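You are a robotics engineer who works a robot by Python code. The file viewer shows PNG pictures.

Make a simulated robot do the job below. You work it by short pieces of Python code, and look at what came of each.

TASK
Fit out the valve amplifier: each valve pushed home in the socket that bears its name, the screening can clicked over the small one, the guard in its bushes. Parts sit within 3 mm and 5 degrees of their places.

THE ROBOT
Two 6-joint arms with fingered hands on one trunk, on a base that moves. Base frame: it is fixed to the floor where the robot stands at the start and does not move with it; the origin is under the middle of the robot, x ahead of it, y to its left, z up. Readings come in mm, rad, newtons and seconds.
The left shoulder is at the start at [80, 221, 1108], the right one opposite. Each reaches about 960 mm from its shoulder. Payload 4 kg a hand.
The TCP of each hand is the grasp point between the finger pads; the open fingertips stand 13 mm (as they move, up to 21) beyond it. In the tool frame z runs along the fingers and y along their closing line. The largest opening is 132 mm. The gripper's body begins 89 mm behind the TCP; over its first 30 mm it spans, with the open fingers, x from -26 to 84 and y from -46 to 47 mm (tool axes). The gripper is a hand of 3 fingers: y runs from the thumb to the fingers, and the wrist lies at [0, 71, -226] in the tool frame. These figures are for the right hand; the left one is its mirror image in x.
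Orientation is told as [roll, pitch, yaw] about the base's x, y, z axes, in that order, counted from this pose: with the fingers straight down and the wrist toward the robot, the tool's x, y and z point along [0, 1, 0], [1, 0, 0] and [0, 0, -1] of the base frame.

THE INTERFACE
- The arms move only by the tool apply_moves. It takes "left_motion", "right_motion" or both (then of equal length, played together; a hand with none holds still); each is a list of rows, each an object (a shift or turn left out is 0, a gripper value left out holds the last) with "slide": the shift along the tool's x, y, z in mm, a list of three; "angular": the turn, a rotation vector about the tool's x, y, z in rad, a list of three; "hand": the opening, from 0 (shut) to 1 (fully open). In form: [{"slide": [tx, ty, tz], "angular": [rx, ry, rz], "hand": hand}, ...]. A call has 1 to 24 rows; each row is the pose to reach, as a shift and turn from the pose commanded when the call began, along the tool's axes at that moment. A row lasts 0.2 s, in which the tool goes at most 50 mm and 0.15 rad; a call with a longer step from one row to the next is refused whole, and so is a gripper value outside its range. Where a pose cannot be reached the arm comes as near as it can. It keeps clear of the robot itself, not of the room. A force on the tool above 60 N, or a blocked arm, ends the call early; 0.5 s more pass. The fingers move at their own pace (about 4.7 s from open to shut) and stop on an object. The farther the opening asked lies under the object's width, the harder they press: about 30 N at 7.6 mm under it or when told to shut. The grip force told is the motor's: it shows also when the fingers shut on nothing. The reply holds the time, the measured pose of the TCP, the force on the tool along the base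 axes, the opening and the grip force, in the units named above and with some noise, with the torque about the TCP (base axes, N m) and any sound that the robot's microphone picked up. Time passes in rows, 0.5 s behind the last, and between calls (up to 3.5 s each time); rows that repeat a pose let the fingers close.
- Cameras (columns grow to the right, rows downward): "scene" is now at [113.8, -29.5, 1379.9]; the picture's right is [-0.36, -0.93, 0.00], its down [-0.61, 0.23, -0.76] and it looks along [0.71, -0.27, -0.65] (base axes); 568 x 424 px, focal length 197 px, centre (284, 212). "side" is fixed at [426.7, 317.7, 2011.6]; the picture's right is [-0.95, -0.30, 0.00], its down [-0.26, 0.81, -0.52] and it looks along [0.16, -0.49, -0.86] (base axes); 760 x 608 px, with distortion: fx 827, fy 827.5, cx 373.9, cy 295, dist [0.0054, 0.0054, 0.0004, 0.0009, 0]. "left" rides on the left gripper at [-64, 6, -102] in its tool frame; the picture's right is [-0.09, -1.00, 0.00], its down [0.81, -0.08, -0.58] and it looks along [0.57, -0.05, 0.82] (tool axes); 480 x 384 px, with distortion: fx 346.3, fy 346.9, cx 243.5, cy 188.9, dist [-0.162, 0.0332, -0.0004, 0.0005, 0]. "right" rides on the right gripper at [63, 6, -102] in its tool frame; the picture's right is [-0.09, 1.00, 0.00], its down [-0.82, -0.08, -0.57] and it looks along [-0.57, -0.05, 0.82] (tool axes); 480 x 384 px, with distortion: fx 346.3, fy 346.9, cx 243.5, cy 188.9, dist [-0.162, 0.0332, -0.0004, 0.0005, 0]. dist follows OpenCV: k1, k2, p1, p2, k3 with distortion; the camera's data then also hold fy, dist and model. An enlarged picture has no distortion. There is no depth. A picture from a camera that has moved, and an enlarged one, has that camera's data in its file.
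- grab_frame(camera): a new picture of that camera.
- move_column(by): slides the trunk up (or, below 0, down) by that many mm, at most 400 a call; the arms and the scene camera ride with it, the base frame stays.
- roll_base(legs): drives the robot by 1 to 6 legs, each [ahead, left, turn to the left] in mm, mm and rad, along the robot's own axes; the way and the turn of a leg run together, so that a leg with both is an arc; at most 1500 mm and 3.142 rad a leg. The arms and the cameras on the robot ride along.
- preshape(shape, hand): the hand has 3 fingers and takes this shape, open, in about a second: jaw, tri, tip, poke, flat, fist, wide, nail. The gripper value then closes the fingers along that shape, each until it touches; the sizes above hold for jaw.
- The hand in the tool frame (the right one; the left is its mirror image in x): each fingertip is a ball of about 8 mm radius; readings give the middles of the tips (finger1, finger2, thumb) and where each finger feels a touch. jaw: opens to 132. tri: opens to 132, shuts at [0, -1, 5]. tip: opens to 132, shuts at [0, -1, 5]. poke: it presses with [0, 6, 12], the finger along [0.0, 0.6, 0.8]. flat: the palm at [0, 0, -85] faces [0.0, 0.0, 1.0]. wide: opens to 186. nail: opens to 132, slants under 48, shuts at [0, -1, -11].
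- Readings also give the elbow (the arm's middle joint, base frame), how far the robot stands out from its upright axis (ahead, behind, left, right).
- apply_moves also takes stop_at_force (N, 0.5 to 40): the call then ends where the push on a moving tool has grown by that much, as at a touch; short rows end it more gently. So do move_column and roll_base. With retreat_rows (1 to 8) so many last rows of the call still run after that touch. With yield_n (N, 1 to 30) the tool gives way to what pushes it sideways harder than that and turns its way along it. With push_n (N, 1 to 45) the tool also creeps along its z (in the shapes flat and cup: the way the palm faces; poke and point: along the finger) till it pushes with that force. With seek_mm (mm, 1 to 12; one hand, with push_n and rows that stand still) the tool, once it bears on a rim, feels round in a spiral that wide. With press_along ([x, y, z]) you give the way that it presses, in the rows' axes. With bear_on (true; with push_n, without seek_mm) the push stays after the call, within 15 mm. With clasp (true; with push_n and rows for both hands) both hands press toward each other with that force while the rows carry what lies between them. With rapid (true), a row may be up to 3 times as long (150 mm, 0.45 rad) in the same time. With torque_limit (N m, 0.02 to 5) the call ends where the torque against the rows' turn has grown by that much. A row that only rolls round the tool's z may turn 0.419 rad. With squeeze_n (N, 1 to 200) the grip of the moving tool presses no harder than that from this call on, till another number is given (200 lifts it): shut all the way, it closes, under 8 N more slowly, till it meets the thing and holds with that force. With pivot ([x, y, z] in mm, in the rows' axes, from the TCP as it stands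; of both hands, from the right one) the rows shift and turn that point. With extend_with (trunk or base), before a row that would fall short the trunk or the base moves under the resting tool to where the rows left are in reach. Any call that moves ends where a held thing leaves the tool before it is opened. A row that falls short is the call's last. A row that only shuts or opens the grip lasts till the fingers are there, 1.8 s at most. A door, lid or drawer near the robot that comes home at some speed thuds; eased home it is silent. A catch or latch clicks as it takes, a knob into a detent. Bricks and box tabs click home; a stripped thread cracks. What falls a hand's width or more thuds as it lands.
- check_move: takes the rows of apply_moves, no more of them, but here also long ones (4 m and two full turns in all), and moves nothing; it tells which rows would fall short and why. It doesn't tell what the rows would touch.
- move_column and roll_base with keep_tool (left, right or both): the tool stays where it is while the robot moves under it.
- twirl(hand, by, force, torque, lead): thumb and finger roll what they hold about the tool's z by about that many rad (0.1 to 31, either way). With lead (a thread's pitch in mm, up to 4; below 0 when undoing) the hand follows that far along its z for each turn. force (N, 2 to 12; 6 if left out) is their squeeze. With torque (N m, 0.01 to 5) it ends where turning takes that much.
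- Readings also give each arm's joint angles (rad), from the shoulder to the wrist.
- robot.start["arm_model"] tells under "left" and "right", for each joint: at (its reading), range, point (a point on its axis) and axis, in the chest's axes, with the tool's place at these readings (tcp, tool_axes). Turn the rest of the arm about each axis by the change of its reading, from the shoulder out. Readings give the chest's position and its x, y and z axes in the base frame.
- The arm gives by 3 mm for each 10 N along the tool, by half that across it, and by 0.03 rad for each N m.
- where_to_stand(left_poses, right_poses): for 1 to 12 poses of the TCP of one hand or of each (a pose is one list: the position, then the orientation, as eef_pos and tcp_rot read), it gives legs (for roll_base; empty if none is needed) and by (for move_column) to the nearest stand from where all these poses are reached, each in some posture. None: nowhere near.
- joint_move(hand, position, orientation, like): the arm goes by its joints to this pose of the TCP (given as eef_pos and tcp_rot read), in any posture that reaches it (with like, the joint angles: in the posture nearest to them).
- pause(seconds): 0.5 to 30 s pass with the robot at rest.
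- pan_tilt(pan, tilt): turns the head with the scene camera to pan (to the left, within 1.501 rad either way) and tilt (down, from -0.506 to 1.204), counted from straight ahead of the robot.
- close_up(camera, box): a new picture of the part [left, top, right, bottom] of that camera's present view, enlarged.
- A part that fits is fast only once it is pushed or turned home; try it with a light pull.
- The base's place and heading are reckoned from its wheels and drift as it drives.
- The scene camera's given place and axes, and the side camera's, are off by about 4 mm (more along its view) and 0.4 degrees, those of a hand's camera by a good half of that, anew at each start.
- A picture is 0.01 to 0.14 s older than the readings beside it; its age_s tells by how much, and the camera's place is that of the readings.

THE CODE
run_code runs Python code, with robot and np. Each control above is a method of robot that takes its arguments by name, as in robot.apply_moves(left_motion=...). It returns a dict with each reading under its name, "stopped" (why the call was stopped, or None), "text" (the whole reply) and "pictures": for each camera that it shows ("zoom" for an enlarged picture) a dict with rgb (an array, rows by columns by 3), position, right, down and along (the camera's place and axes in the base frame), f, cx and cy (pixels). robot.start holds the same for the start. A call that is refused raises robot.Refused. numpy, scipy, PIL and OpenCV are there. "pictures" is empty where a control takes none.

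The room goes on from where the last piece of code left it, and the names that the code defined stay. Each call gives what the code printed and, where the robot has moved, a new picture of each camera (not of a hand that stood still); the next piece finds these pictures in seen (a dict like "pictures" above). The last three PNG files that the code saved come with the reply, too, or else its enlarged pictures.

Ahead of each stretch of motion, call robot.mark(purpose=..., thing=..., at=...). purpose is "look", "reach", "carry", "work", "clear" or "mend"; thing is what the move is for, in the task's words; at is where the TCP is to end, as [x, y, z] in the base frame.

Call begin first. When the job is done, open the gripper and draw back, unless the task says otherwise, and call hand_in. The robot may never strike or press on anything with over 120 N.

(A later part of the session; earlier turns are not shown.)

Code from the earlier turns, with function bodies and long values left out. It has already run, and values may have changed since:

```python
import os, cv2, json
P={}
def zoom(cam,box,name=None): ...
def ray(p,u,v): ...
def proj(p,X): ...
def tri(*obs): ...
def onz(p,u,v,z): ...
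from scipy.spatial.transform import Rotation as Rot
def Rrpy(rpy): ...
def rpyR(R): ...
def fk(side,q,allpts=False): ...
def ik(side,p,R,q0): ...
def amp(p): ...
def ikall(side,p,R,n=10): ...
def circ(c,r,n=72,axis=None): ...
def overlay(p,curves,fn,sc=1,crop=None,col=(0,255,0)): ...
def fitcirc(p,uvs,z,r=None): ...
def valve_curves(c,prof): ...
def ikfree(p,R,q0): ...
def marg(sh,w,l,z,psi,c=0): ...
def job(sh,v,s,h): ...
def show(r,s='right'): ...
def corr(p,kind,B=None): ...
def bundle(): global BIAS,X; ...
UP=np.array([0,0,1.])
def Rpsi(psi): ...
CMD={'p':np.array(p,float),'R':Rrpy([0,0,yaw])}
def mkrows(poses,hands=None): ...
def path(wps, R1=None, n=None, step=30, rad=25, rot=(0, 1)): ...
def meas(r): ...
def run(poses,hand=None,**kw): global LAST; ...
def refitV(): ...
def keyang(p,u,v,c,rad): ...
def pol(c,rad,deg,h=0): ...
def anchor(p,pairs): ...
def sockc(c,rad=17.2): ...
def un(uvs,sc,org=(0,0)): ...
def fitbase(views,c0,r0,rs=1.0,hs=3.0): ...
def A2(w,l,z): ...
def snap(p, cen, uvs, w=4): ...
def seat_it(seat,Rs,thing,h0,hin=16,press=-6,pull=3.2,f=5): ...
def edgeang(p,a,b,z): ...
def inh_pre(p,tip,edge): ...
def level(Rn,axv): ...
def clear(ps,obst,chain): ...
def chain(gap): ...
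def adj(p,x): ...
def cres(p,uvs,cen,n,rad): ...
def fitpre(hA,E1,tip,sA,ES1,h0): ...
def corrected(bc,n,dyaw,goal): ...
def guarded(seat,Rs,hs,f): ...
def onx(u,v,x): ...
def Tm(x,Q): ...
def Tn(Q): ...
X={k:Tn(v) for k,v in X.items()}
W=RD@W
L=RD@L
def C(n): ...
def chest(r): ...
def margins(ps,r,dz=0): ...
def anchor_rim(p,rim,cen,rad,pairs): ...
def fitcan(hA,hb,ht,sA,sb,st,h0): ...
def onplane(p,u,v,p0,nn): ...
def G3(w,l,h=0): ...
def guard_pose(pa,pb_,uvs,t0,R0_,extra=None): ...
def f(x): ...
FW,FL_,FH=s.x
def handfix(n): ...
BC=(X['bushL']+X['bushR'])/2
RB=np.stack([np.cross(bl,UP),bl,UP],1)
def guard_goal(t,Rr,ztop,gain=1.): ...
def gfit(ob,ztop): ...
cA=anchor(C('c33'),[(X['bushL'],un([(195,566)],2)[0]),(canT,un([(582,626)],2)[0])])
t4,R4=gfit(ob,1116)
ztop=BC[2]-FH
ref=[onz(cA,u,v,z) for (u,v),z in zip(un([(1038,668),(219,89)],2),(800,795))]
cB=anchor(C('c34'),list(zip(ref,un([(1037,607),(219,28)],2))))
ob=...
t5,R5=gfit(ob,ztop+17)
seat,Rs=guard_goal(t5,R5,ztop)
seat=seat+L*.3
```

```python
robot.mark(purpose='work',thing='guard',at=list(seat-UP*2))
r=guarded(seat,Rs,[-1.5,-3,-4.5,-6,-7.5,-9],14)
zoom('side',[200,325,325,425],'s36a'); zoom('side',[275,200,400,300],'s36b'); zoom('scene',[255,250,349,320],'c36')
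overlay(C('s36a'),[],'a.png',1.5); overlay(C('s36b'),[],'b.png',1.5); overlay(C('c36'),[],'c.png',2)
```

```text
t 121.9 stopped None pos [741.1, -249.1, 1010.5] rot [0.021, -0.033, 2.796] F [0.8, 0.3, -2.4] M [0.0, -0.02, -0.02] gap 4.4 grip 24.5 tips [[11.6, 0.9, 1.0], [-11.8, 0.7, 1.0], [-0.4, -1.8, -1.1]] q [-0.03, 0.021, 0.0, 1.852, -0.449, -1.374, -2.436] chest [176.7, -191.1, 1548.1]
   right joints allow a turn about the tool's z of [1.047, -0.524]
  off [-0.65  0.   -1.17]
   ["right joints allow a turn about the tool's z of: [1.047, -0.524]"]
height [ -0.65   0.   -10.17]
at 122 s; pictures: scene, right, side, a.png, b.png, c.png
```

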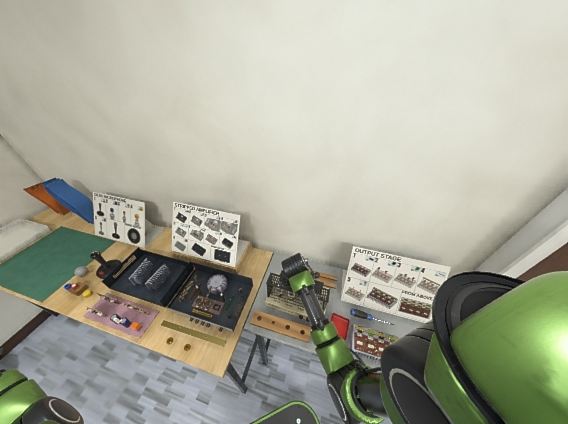

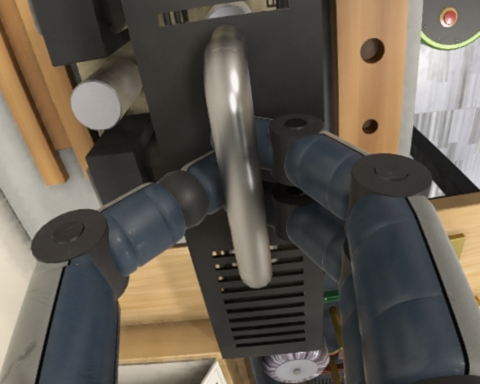

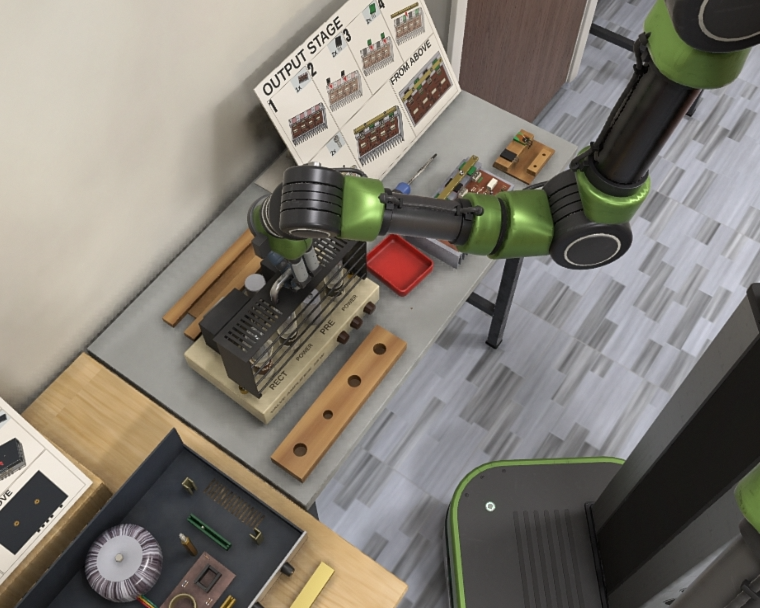

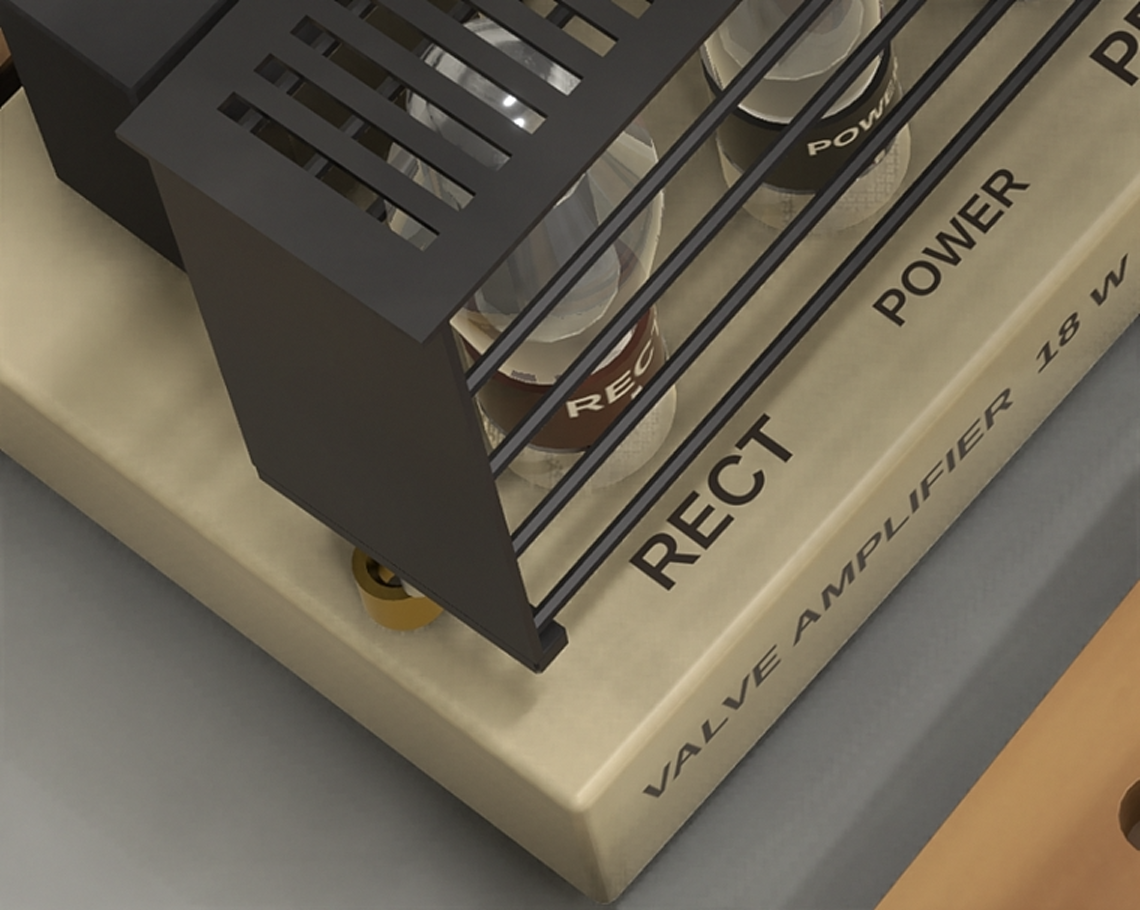

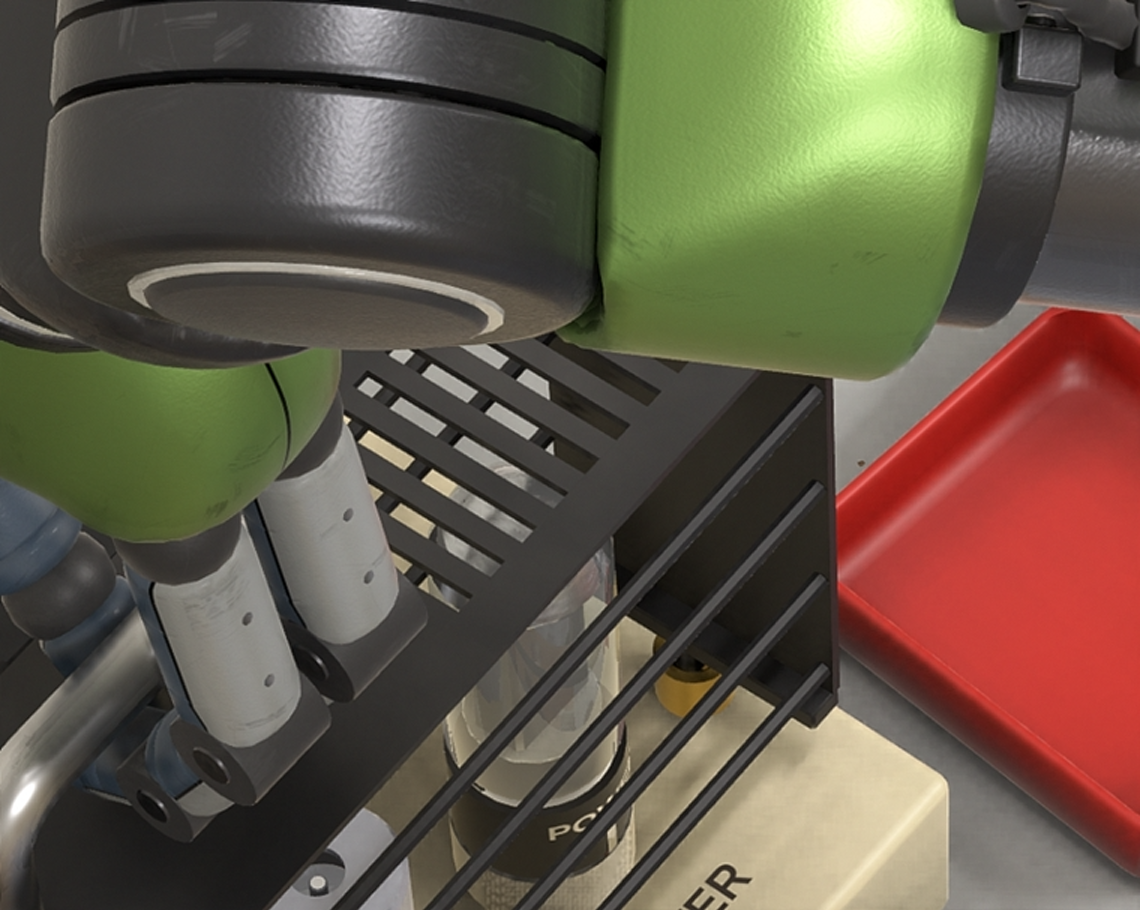

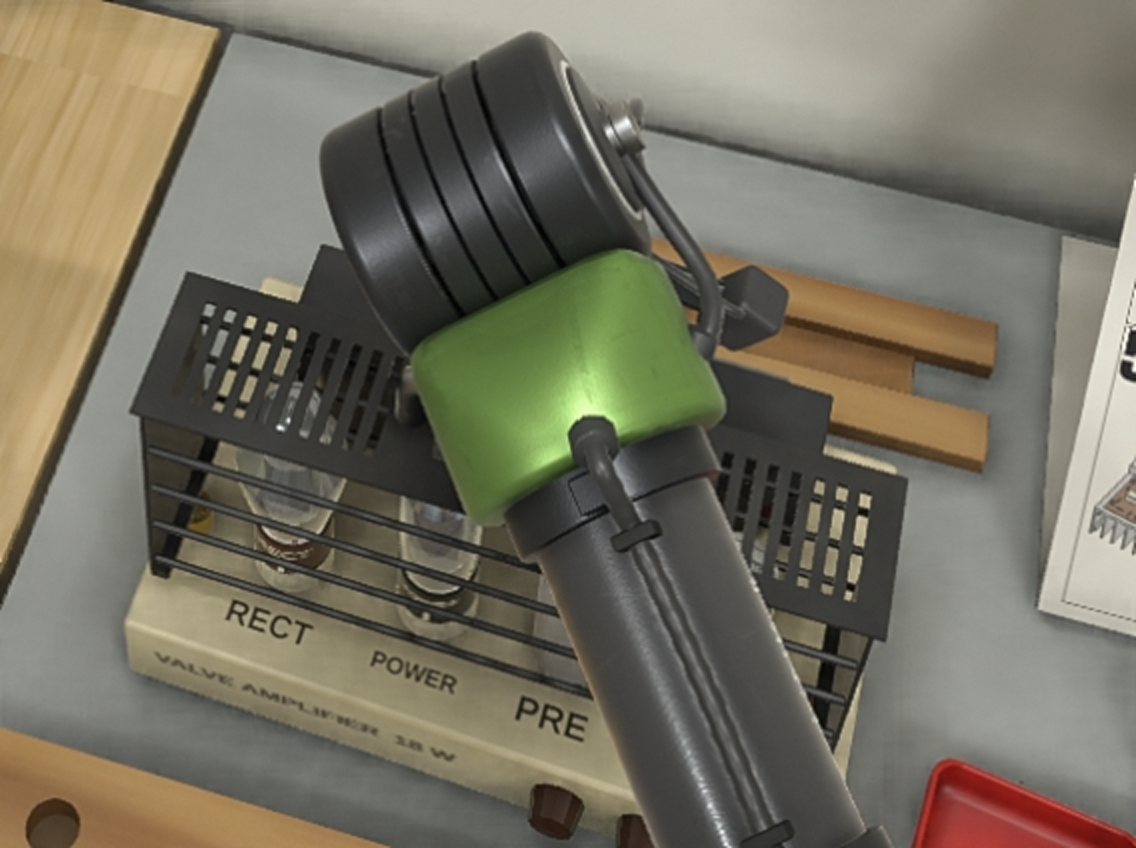

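```python
zoom('side',[200,325,325,425],'s37a'); zoom('side',[275,200,400,300],'s37b'); zoom('scene',[255,250,349,320],'c37')
print('still?',np.abs(cv2.GaussianBlur(P['s37a']['rgb'].astype(float)-P['s36a']['rgb'],(5,5),0)).max(),np.abs(cv2.GaussianBlur(P['s37b']['rgb'].astype(float)-P['s36b']['rgb'],(5,5),0)).max())
def gobs(na,nb,nc,A_,B_,C_,refs=[(1037,607),(219,28)]):
    cB=anchor(C(nc),list(zip(ref,un(refs,2))))
    return [(C(na),k,un([uv],1.5)[0],1.) for k,uv in zip(('tFL','tBL','fFL','fBL'),A_)]+[(C(nb),k,un([uv],1.5)[0],1.) for k,uv in zip(('fFR','tFR','tBR'),B_)]+[(cB,k,un([uv],2)[0],1.) for k,uv in zip(('tFL','tBL','tFR','tBR','fFL'),C_)]
t35,R35=gfit(gobs('s35a','s35b','c35',[(399,359),(102,136),(517,671),(247,468)],[(843,720)],[(134,410),(195,272),(880,654),(907,491),(160,570)]),ztop)
t6,R6=gfit(gobs('s36a','s36b','c36',[(420,344),(115,132),(537,674),(261,479)],[(839,704)],[(129,412),(187,271),(886,641),(908,478),(151,575)]),ztop+10)
overlay(C('s37a'),[],'a.png',7,crop=[205,330,385,460]); overlay(C('s37b'),[],'b.png',7,crop=[400,380,580,510]); zoom('right',[130,80,360,264],'h37'); overlay(C('h37'),[],'c.png',2)
```

```text
still? 2.125 2.0625
anchor [-0.07 -0.2   0.02] 0.3775167021744892
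top [ -0.23  -0.73 123.5 ] rot [ 0.03 -0.18 -0.18] res [-0.19 -0.77  0.73  0.77  0.3  -0.15  1.12 -0.89 -0.73  0.7  -0.06 -0.54
 -0.08 -0.22 -1.99 -0.91 -1.44  0.38  0.8  -1.34]
bushL pin tip [ 0.62 -0.68 -9.91]
bushR pin tip [ -0.22  -0.64 -11.73]
anchor [-0.1  -0.18  0.02] 0.4014652704590844
top [ -1.66  -0.84 130.53] rot [0.77 0.67 1.36] res [ 0.03  0.09  0.17  0.29  1.46 -0.29  0.7  -1.19 -0.97  0.94  0.15 -1.41
  0.12 -0.31 -1.95 -0.7  -1.49  0.61  0.73 -1.54]
bushL pin tip [-6.37  0.88 -1.15]
bushR pin tip [-0.13  1.01 -6.39]
at 122 s; pictures: a.png, b.png, c.png
```

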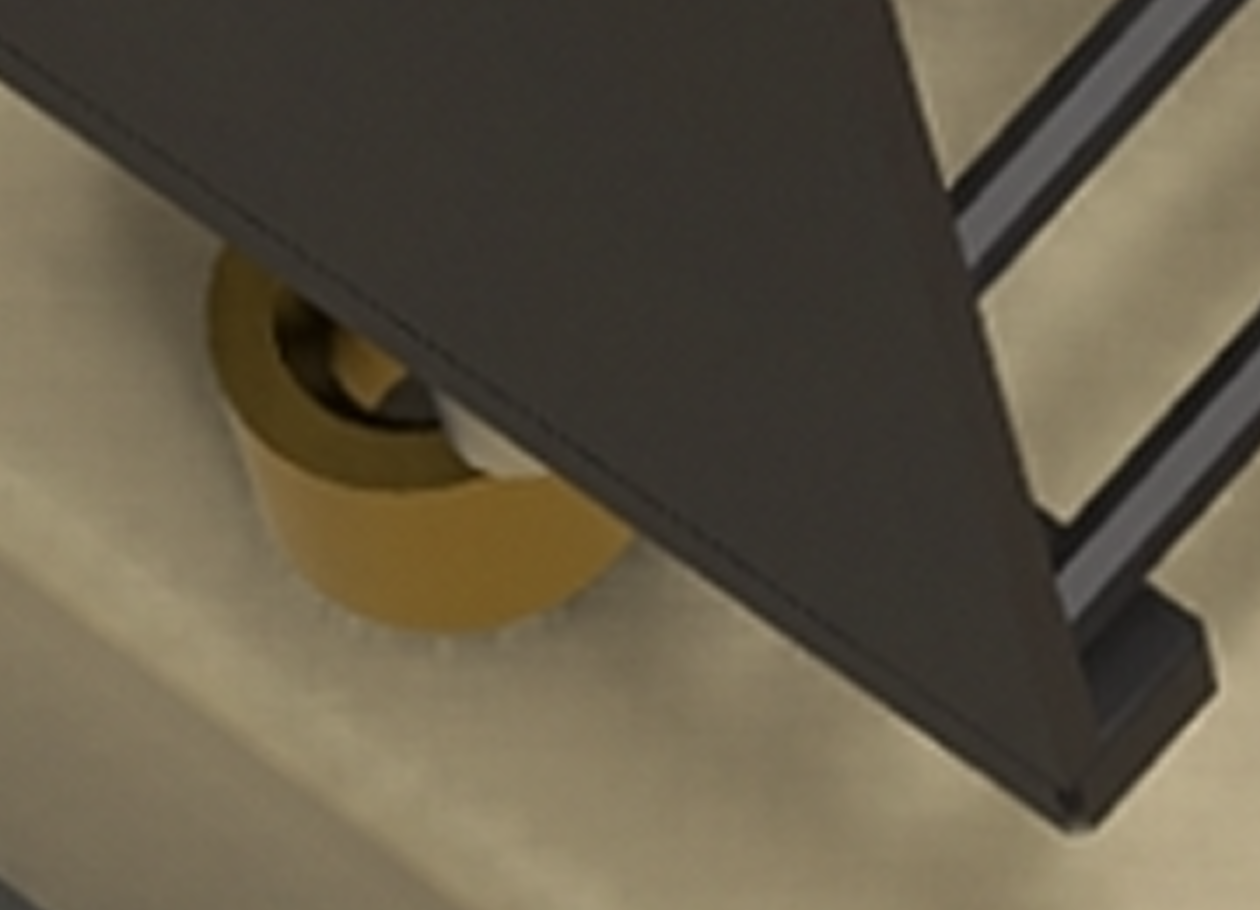

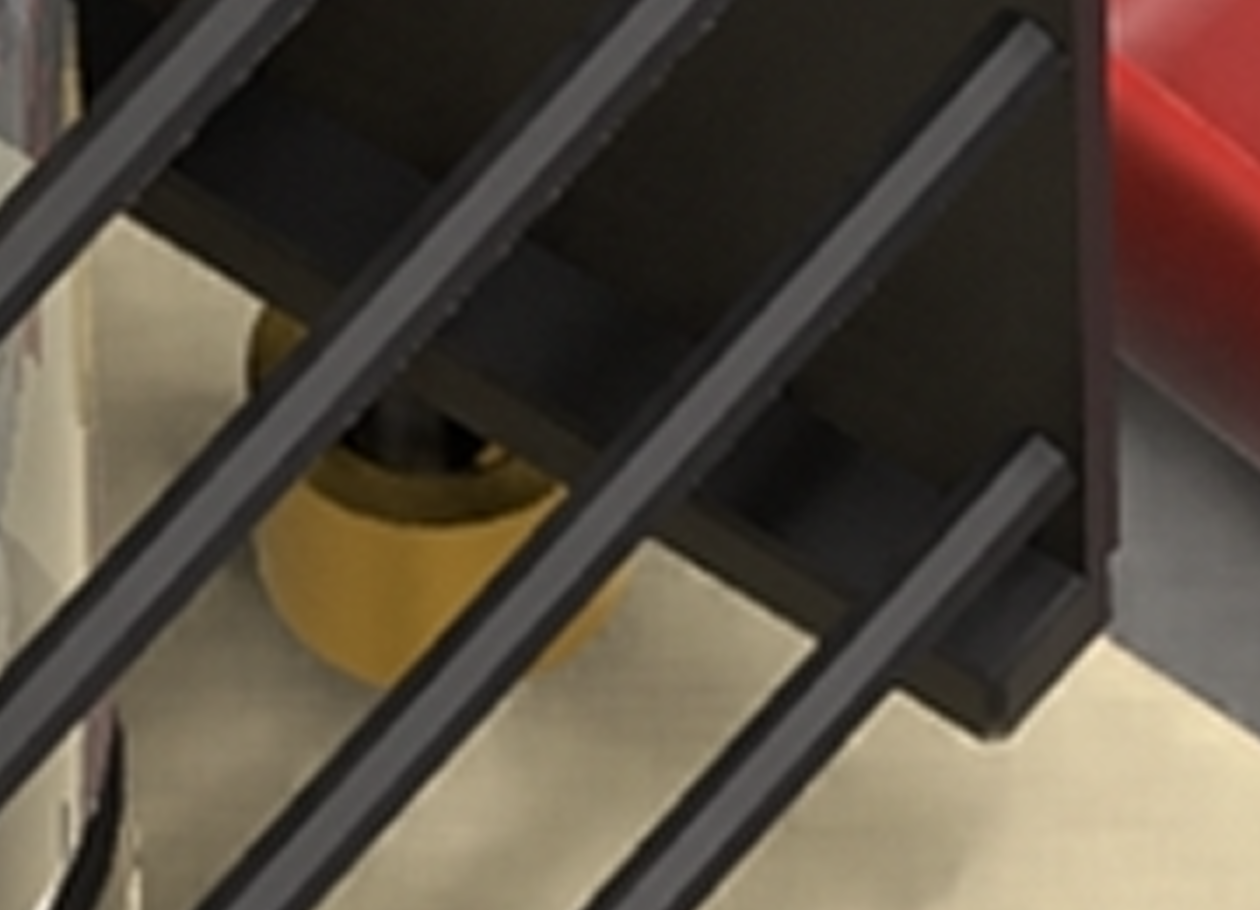

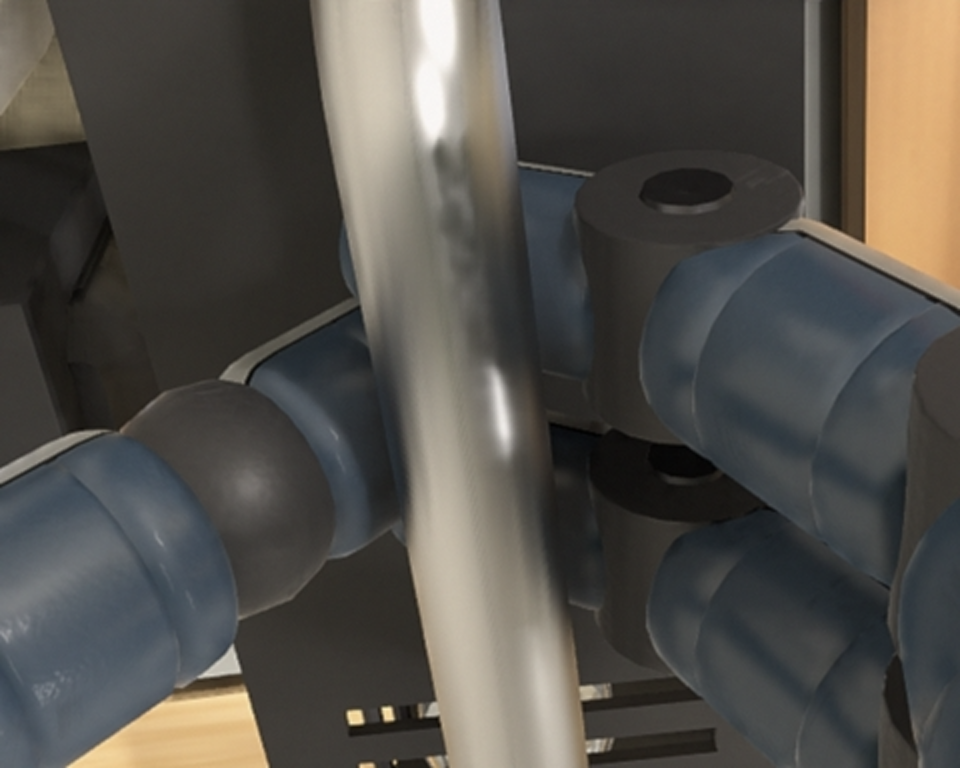

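```python
Rgoal=RB@Rot.from_rotvec(np.radians([.77,0,-.1])).as_matrix(); tgoal=BC+RB@[-.1,-1.5,133.0]
D=Rgoal@R6.T; p1=tgoal+D@(CMD['p']-t6); Rm=D@CMD['R']; print(p1-CMD['p'])
robot.mark(purpose='mend',thing='guard',at=list(p1-UP*11))
p0=CMD['p']+UP*2.5; R0m=CMD['R']; rv=Rot.from_matrix(R0m.T@Rm).as_rotvec()
r=run([(p0+(p1-p0)*u,R0m@Rot.from_rotvec(rv*u).as_matrix()) for u in (0,.3,.7,1)])
zoom('side',[200,325,325,425],'s38a'); zoom('side',[275,200,400,300],'s38b'); zoom('scene',[255,250,349,320],'c38')
overlay(C('s38a'),[],'a.png',1.5); overlay(C('s38b'),[],'b.png',1.5); overlay(C('c38'),[],'c.png',2)
```

```text
[ 1.09 -1.09  2.48]
t 123.0 stopped None pos [743.0, -250.3, 1013.3] rot [0.02, -0.025, 2.778] F [-0.4, -0.3, -2.7] M [-0.01, 0.01, -0.01] gap 0.1 grip 29.7 tips [[11.2, 0.2, 2.3], [-12.1, -0.3, 2.3], [0.1, -1.1, -0.8]] q [-0.031, 0.023, 0.0, 1.855, -0.463, -1.382, -2.419] chest [176.3, -190.9, 1548.2]
   right joints allow a turn about the tool's z of [1.047, -0.524]
  off [ 0.15 -0.1  -0.86]
   ["right joints allow a turn about the tool's z of: [1.047, -0.524]"]
at 123 s; pictures: scene, right, side, a.png, b.png, c.png
```

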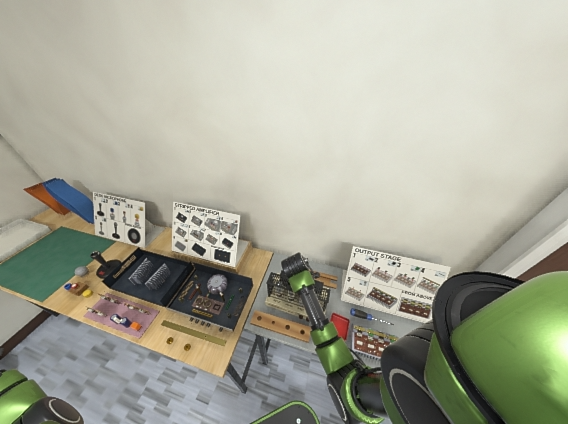

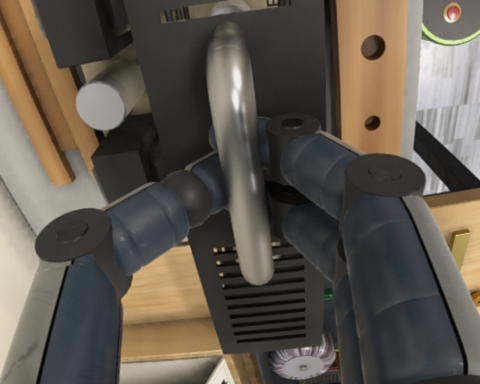

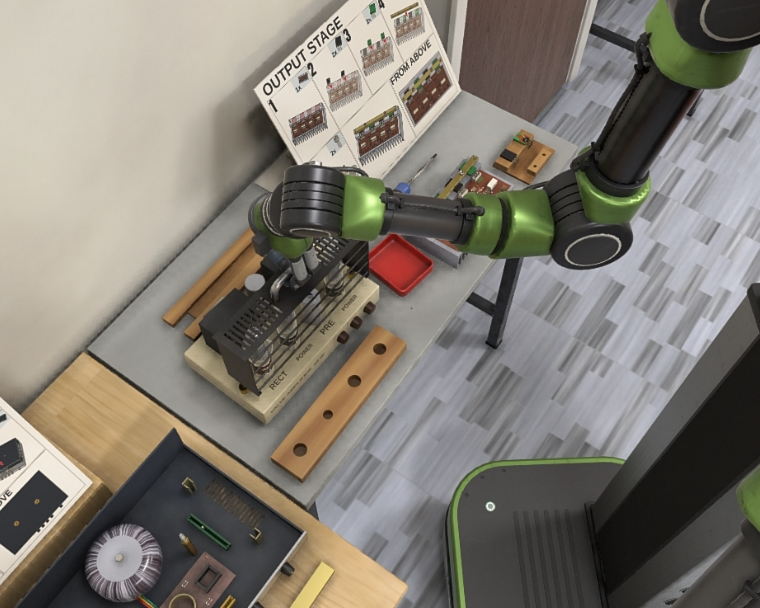

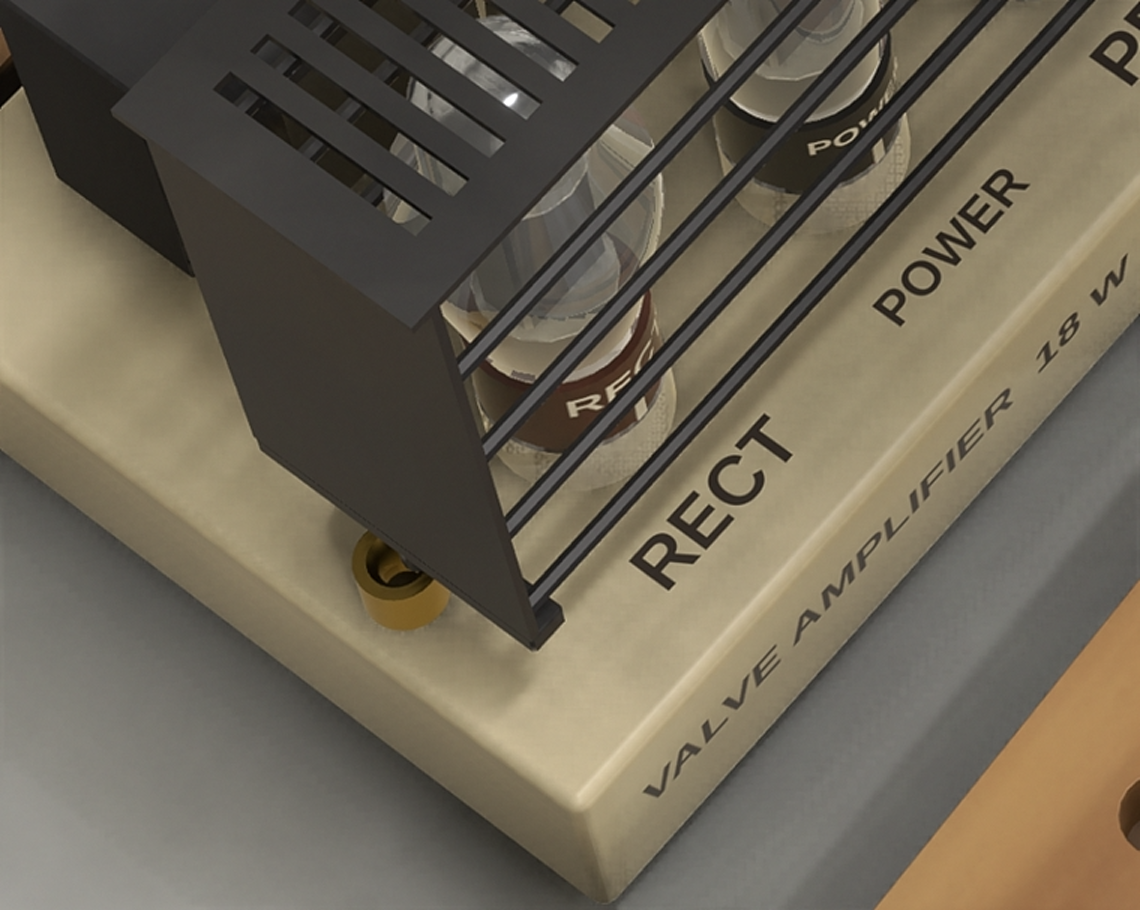

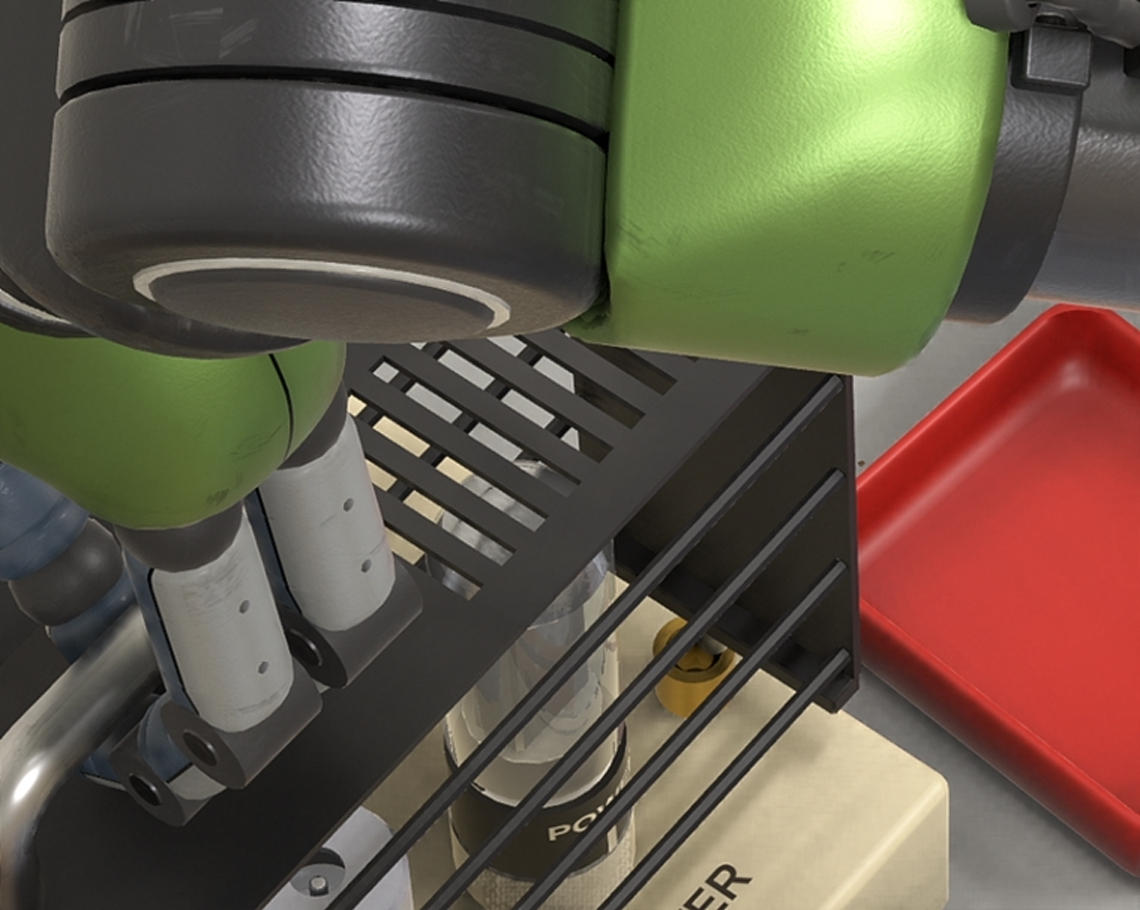

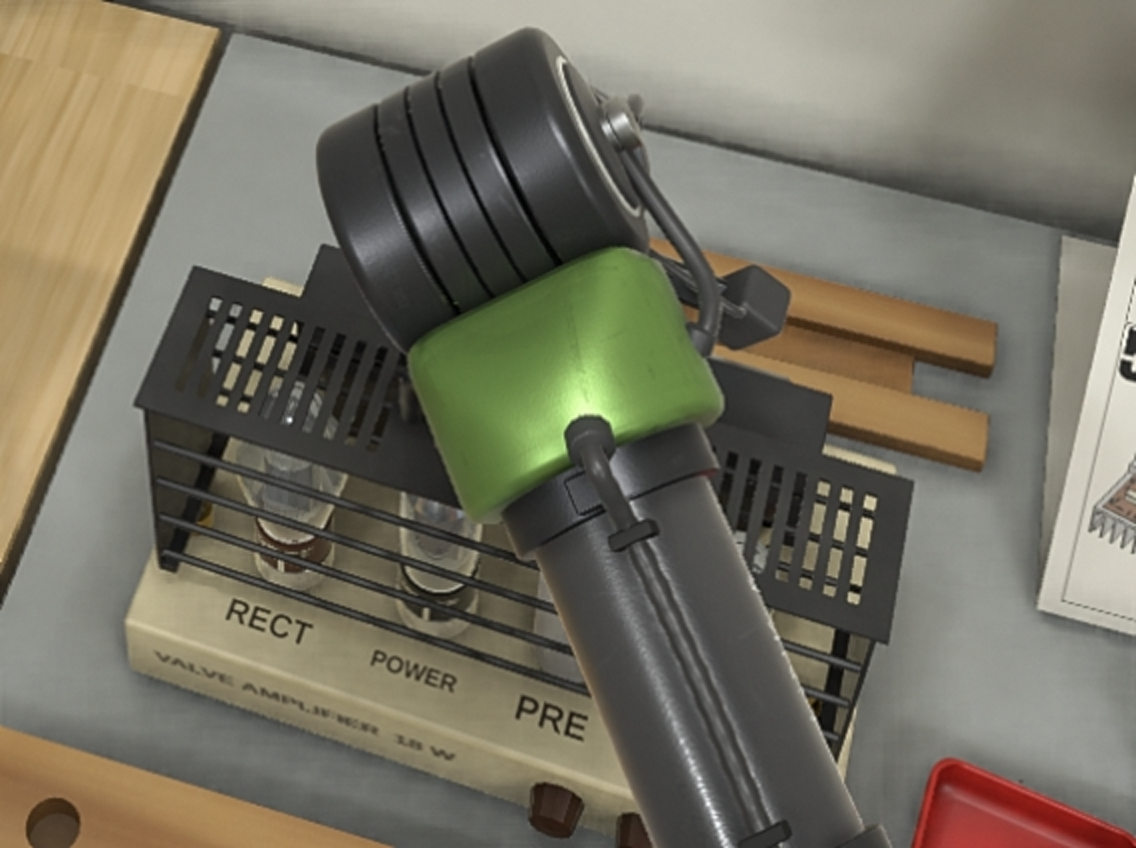

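```python
t7,R7=gfit(gobs('s38a','s38b','c38',[(413,329),(110,110),(533,651),(262,450)],[(859,689)],[(133,405),(193,266),(889,644),(913,481),(160,571)]),ztop+12)
zoom('side',[200,325,325,425],'s39a'); print('still?',np.abs(cv2.GaussianBlur(P['s39a']['rgb'].astype(float)-P['s38a']['rgb'],(5,5),0)).max())
overlay(C('s38b'),[],'b.png',5,crop=[400,380,580,510])
```

```text
anchor [-0.09 -0.2   0.01] 0.3813251410417706
top [ -2.31  -2.25 133.79] rot [0.04 0.38 0.21] res [-0.96 -0.04  1.4   0.51  1.51 -0.11  0.67 -0.8  -1.08  0.55  0.2  -1.18
  0.53 -0.64 -2.   -0.45 -0.75  0.56  0.15 -2.63]
bushL pin tip [-3.68 -2.17  0.41]
bushR pin tip [-2.72 -2.13 -1.46]
still? 2.09375
at 123 s; pictures: b.png
```

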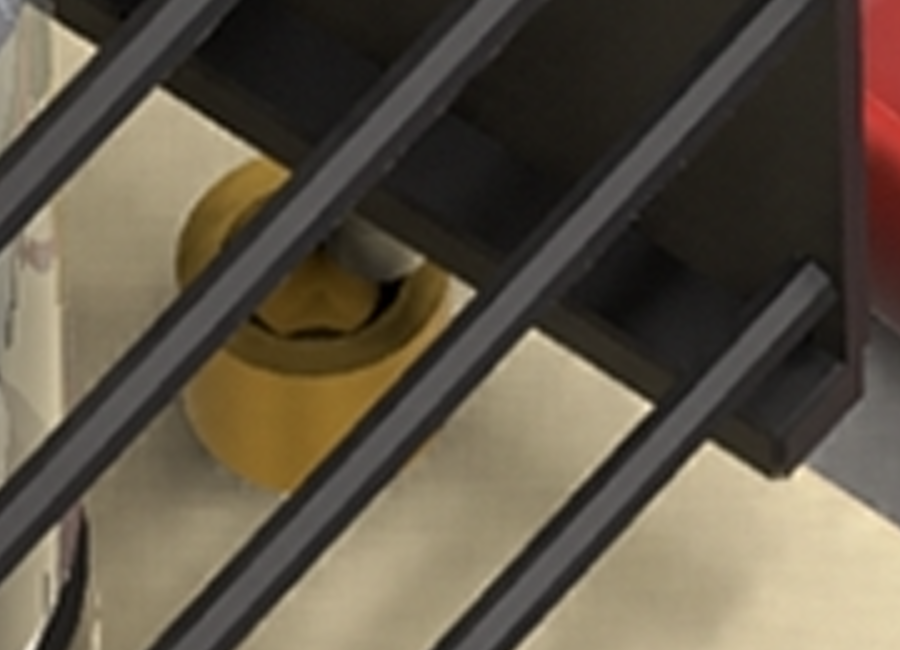

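```python
p2=CMD['p']+W*3.1+L*1.7+UP*.6; Rm=Rot.from_rotvec(UP*np.radians(-.3)).as_matrix()@CMD['R']
robot.mark(purpose='mend',thing='guard',at=list(p2-UP*12))
p0=CMD['p'].copy()
r=run([(p0+(p2-p0)*u+UP*.6*(1-u),Rm) for u in (.25,.65,1)]+[(p2-UP*h,Rm) for h in (.7,2,4,6.5)],stop_at_force=4)
zoom('side',[200,325,325,425],'s40a'); zoom('side',[275,200,400,300],'s40b'); zoom('scene',[255,250,349,320],'c40')
overlay(C('s40a'),[],'a.png',1.5); overlay(C('s40b'),[],'b.png',1.5); overlay(C('c40'),[],'c.png',2)
```

```text
t 124.8 stopped None pos [745.2, -249.8, 1006.6] rot [0.022, -0.026, 2.767] F [-0.5, 0.5, -2.5] M [-0.01, -0.02, 0.01] gap 0.0 grip 30.7 tips [[11.2, 0.2, 2.3], [-12.1, -0.3, 2.3], [0.1, -1.1, -0.8]] q [-0.031, 0.031, 0.0, 1.827, -0.469, -1.37, -2.403] chest [176.3, -191.0, 1548.2]
   right joints allow a turn about the tool's z of [1.047, -0.524]
  off [-1.13 -0.2  -1.66]
   ["right joints allow a turn about the tool's z of: [1.047, -0.524]"]
at 125 s; pictures: scene, right, side, a.png, b.png, c.png
```

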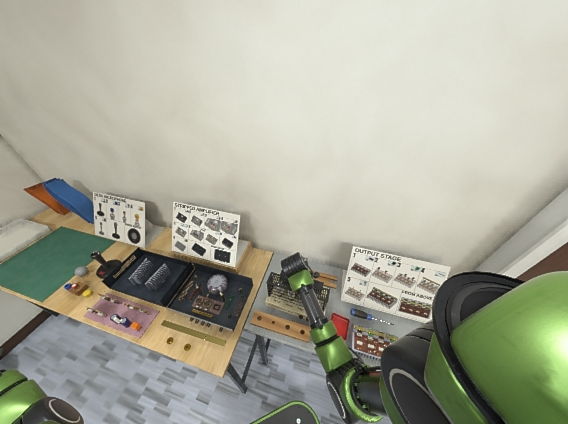

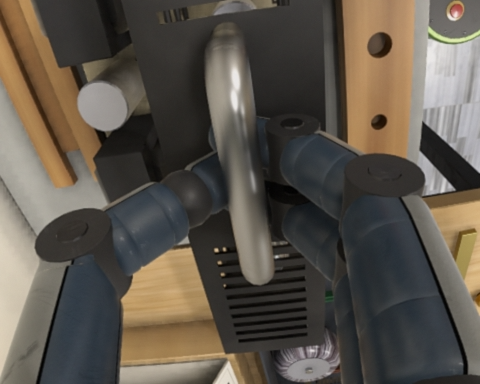

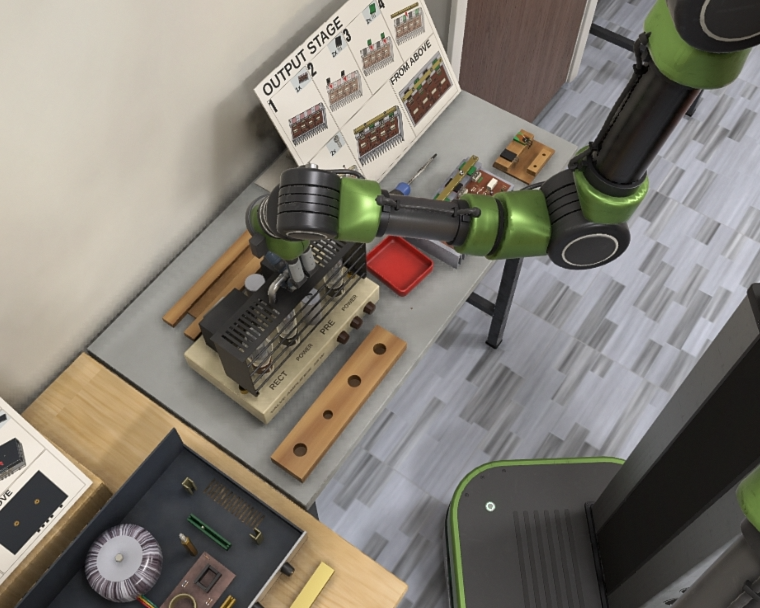

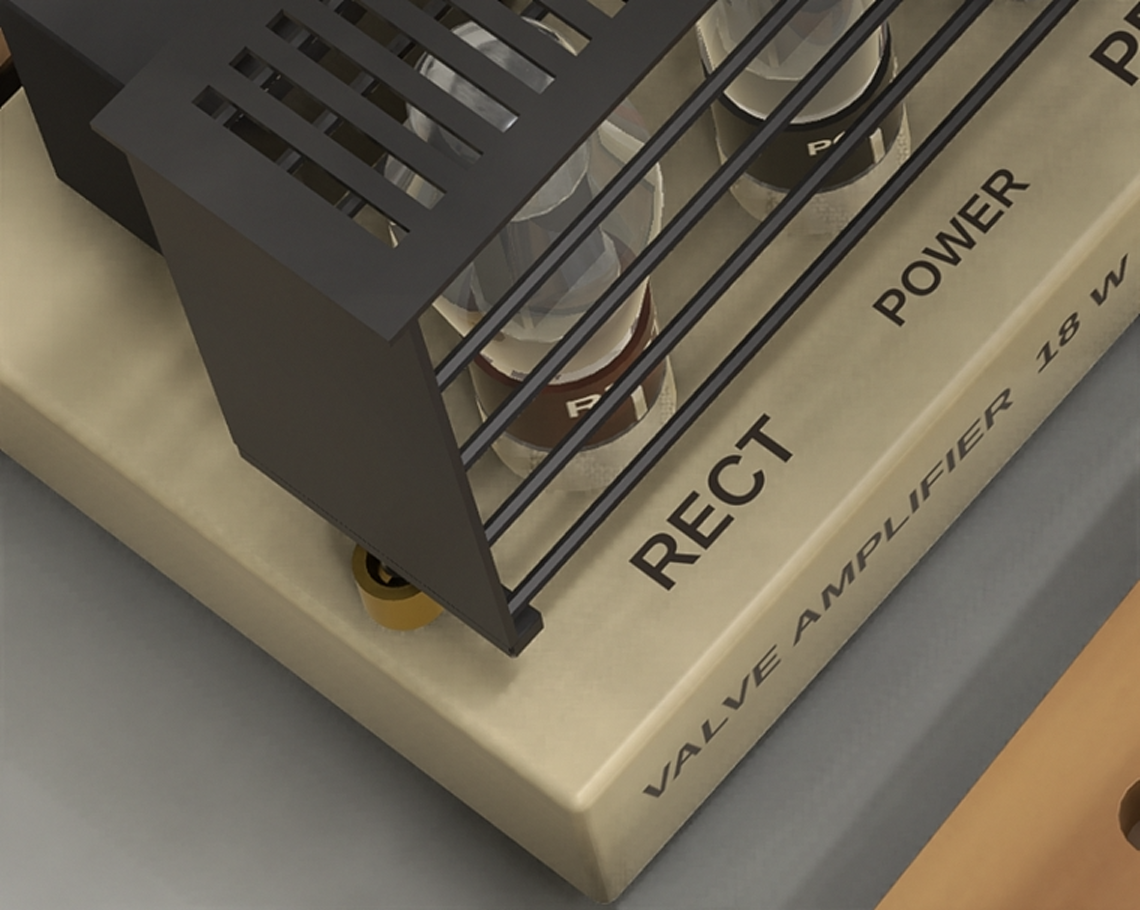

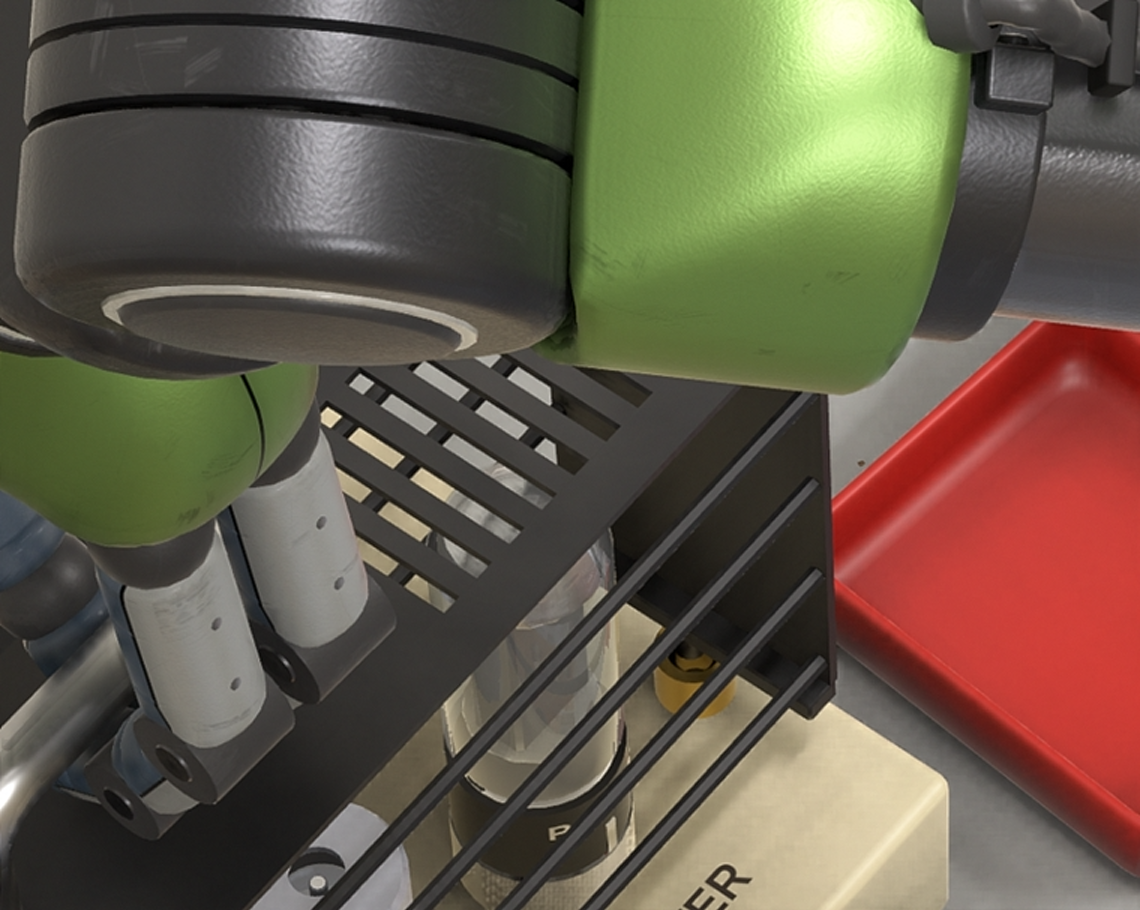

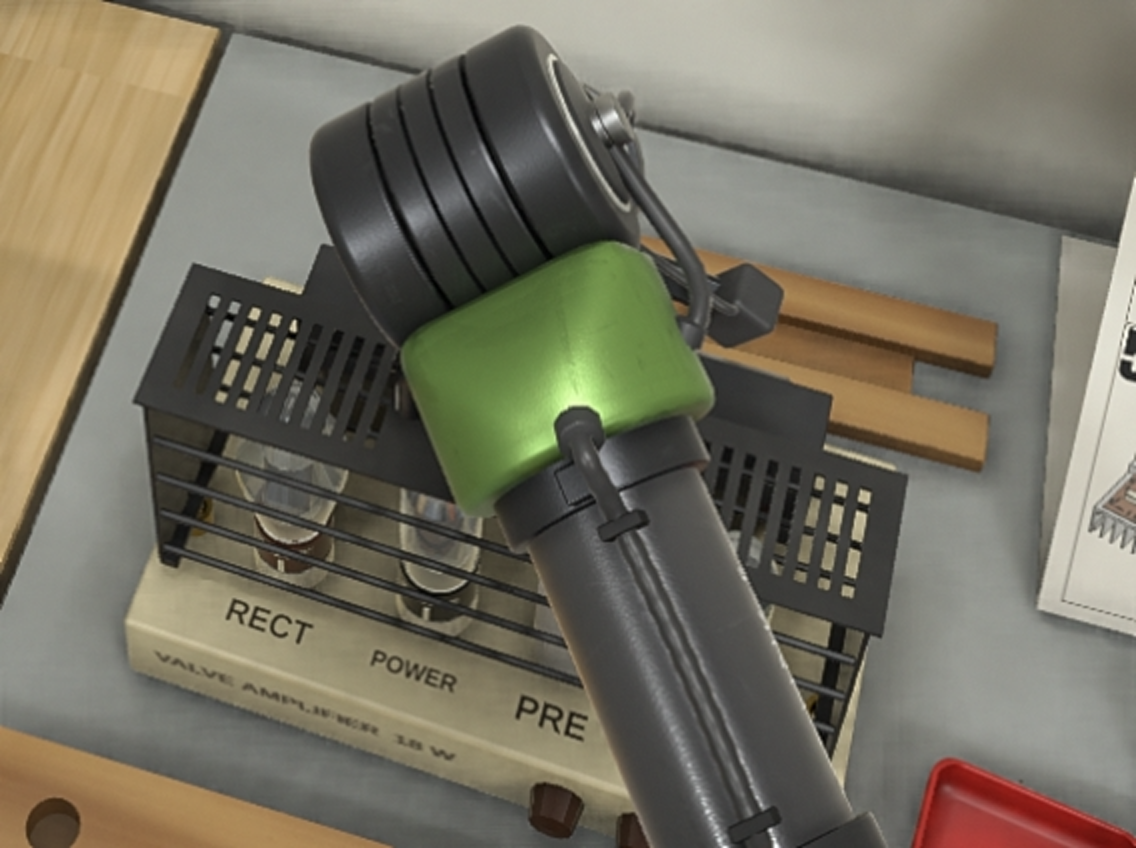

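```python
t8,R8=gfit(gobs('s40a','s40b','c40',[(389,344),(90,124),(514,657),(242,456)],[(836,696)],[(133,401),(193,263),(883,637),(908,474),(161,565)]),ztop+5)
off=(t8-BC)*[1,1,0]-RB@[-.2,-.5,0]; p3=CMD['p']-off*.7; print(off)
robot.mark(purpose='mend',thing='guard',at=list(p3-UP*8))
r=run([(p3-UP*h,Rm) for h in (2,4,6,8)],stop_at_force=6)
zoom('side',[200,325,325,425],'s41a'); zoom('side',[275,200,400,300],'s41b'); zoom('scene',[255,250,349,320],'c41')
overlay(C('s41a'),[],'a.png',1.5); overlay(C('s41b'),[],'b.png',1.5); overlay(C('c41'),[],'c.png',2)
```

```text
anchor [-0.09 -0.2   0.01] 0.3813251410417706
top [  1.46  -0.11 128.84] rot [-0.3   0.16  0.18] res [-0.34 -0.74  0.48  0.4   0.35  0.15  1.18 -0.48 -0.98 -0.06 -0.02 -0.41
  0.12  0.06 -2.16 -0.23 -1.24  1.34  0.41 -1.61]
bushL pin tip [ 0.69 -0.85 -5.35]
bushR pin tip [ 1.51 -0.81 -5.61]
[ 1.7  -0.18  0.  ]
t 126.0 stopped None pos [745.0, -249.7, 1000.8] rot [0.022, -0.026, 2.767] F [0.8, 0.1, -0.2] M [0.04, 0.05, 0.04] gap 0.0 grip 30.0 tips [[11.2, 0.2, 2.3], [-12.1, -0.3, 2.3], [0.1, -1.1, -0.8]] q [-0.033, 0.026, 0.0, 1.813, -0.473, -1.353, -2.393] chest [175.9, -191.0, 1548.3]
   right joints allow a turn about the tool's z of [1.047, -0.524]
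  off [-0.14 -0.22  0.54]
   ["right joints allow a turn about the tool's z of: [1.047, -0.524]"]
at 126 s; pictures: scene, right, side, a.png, b.png, c.png
```

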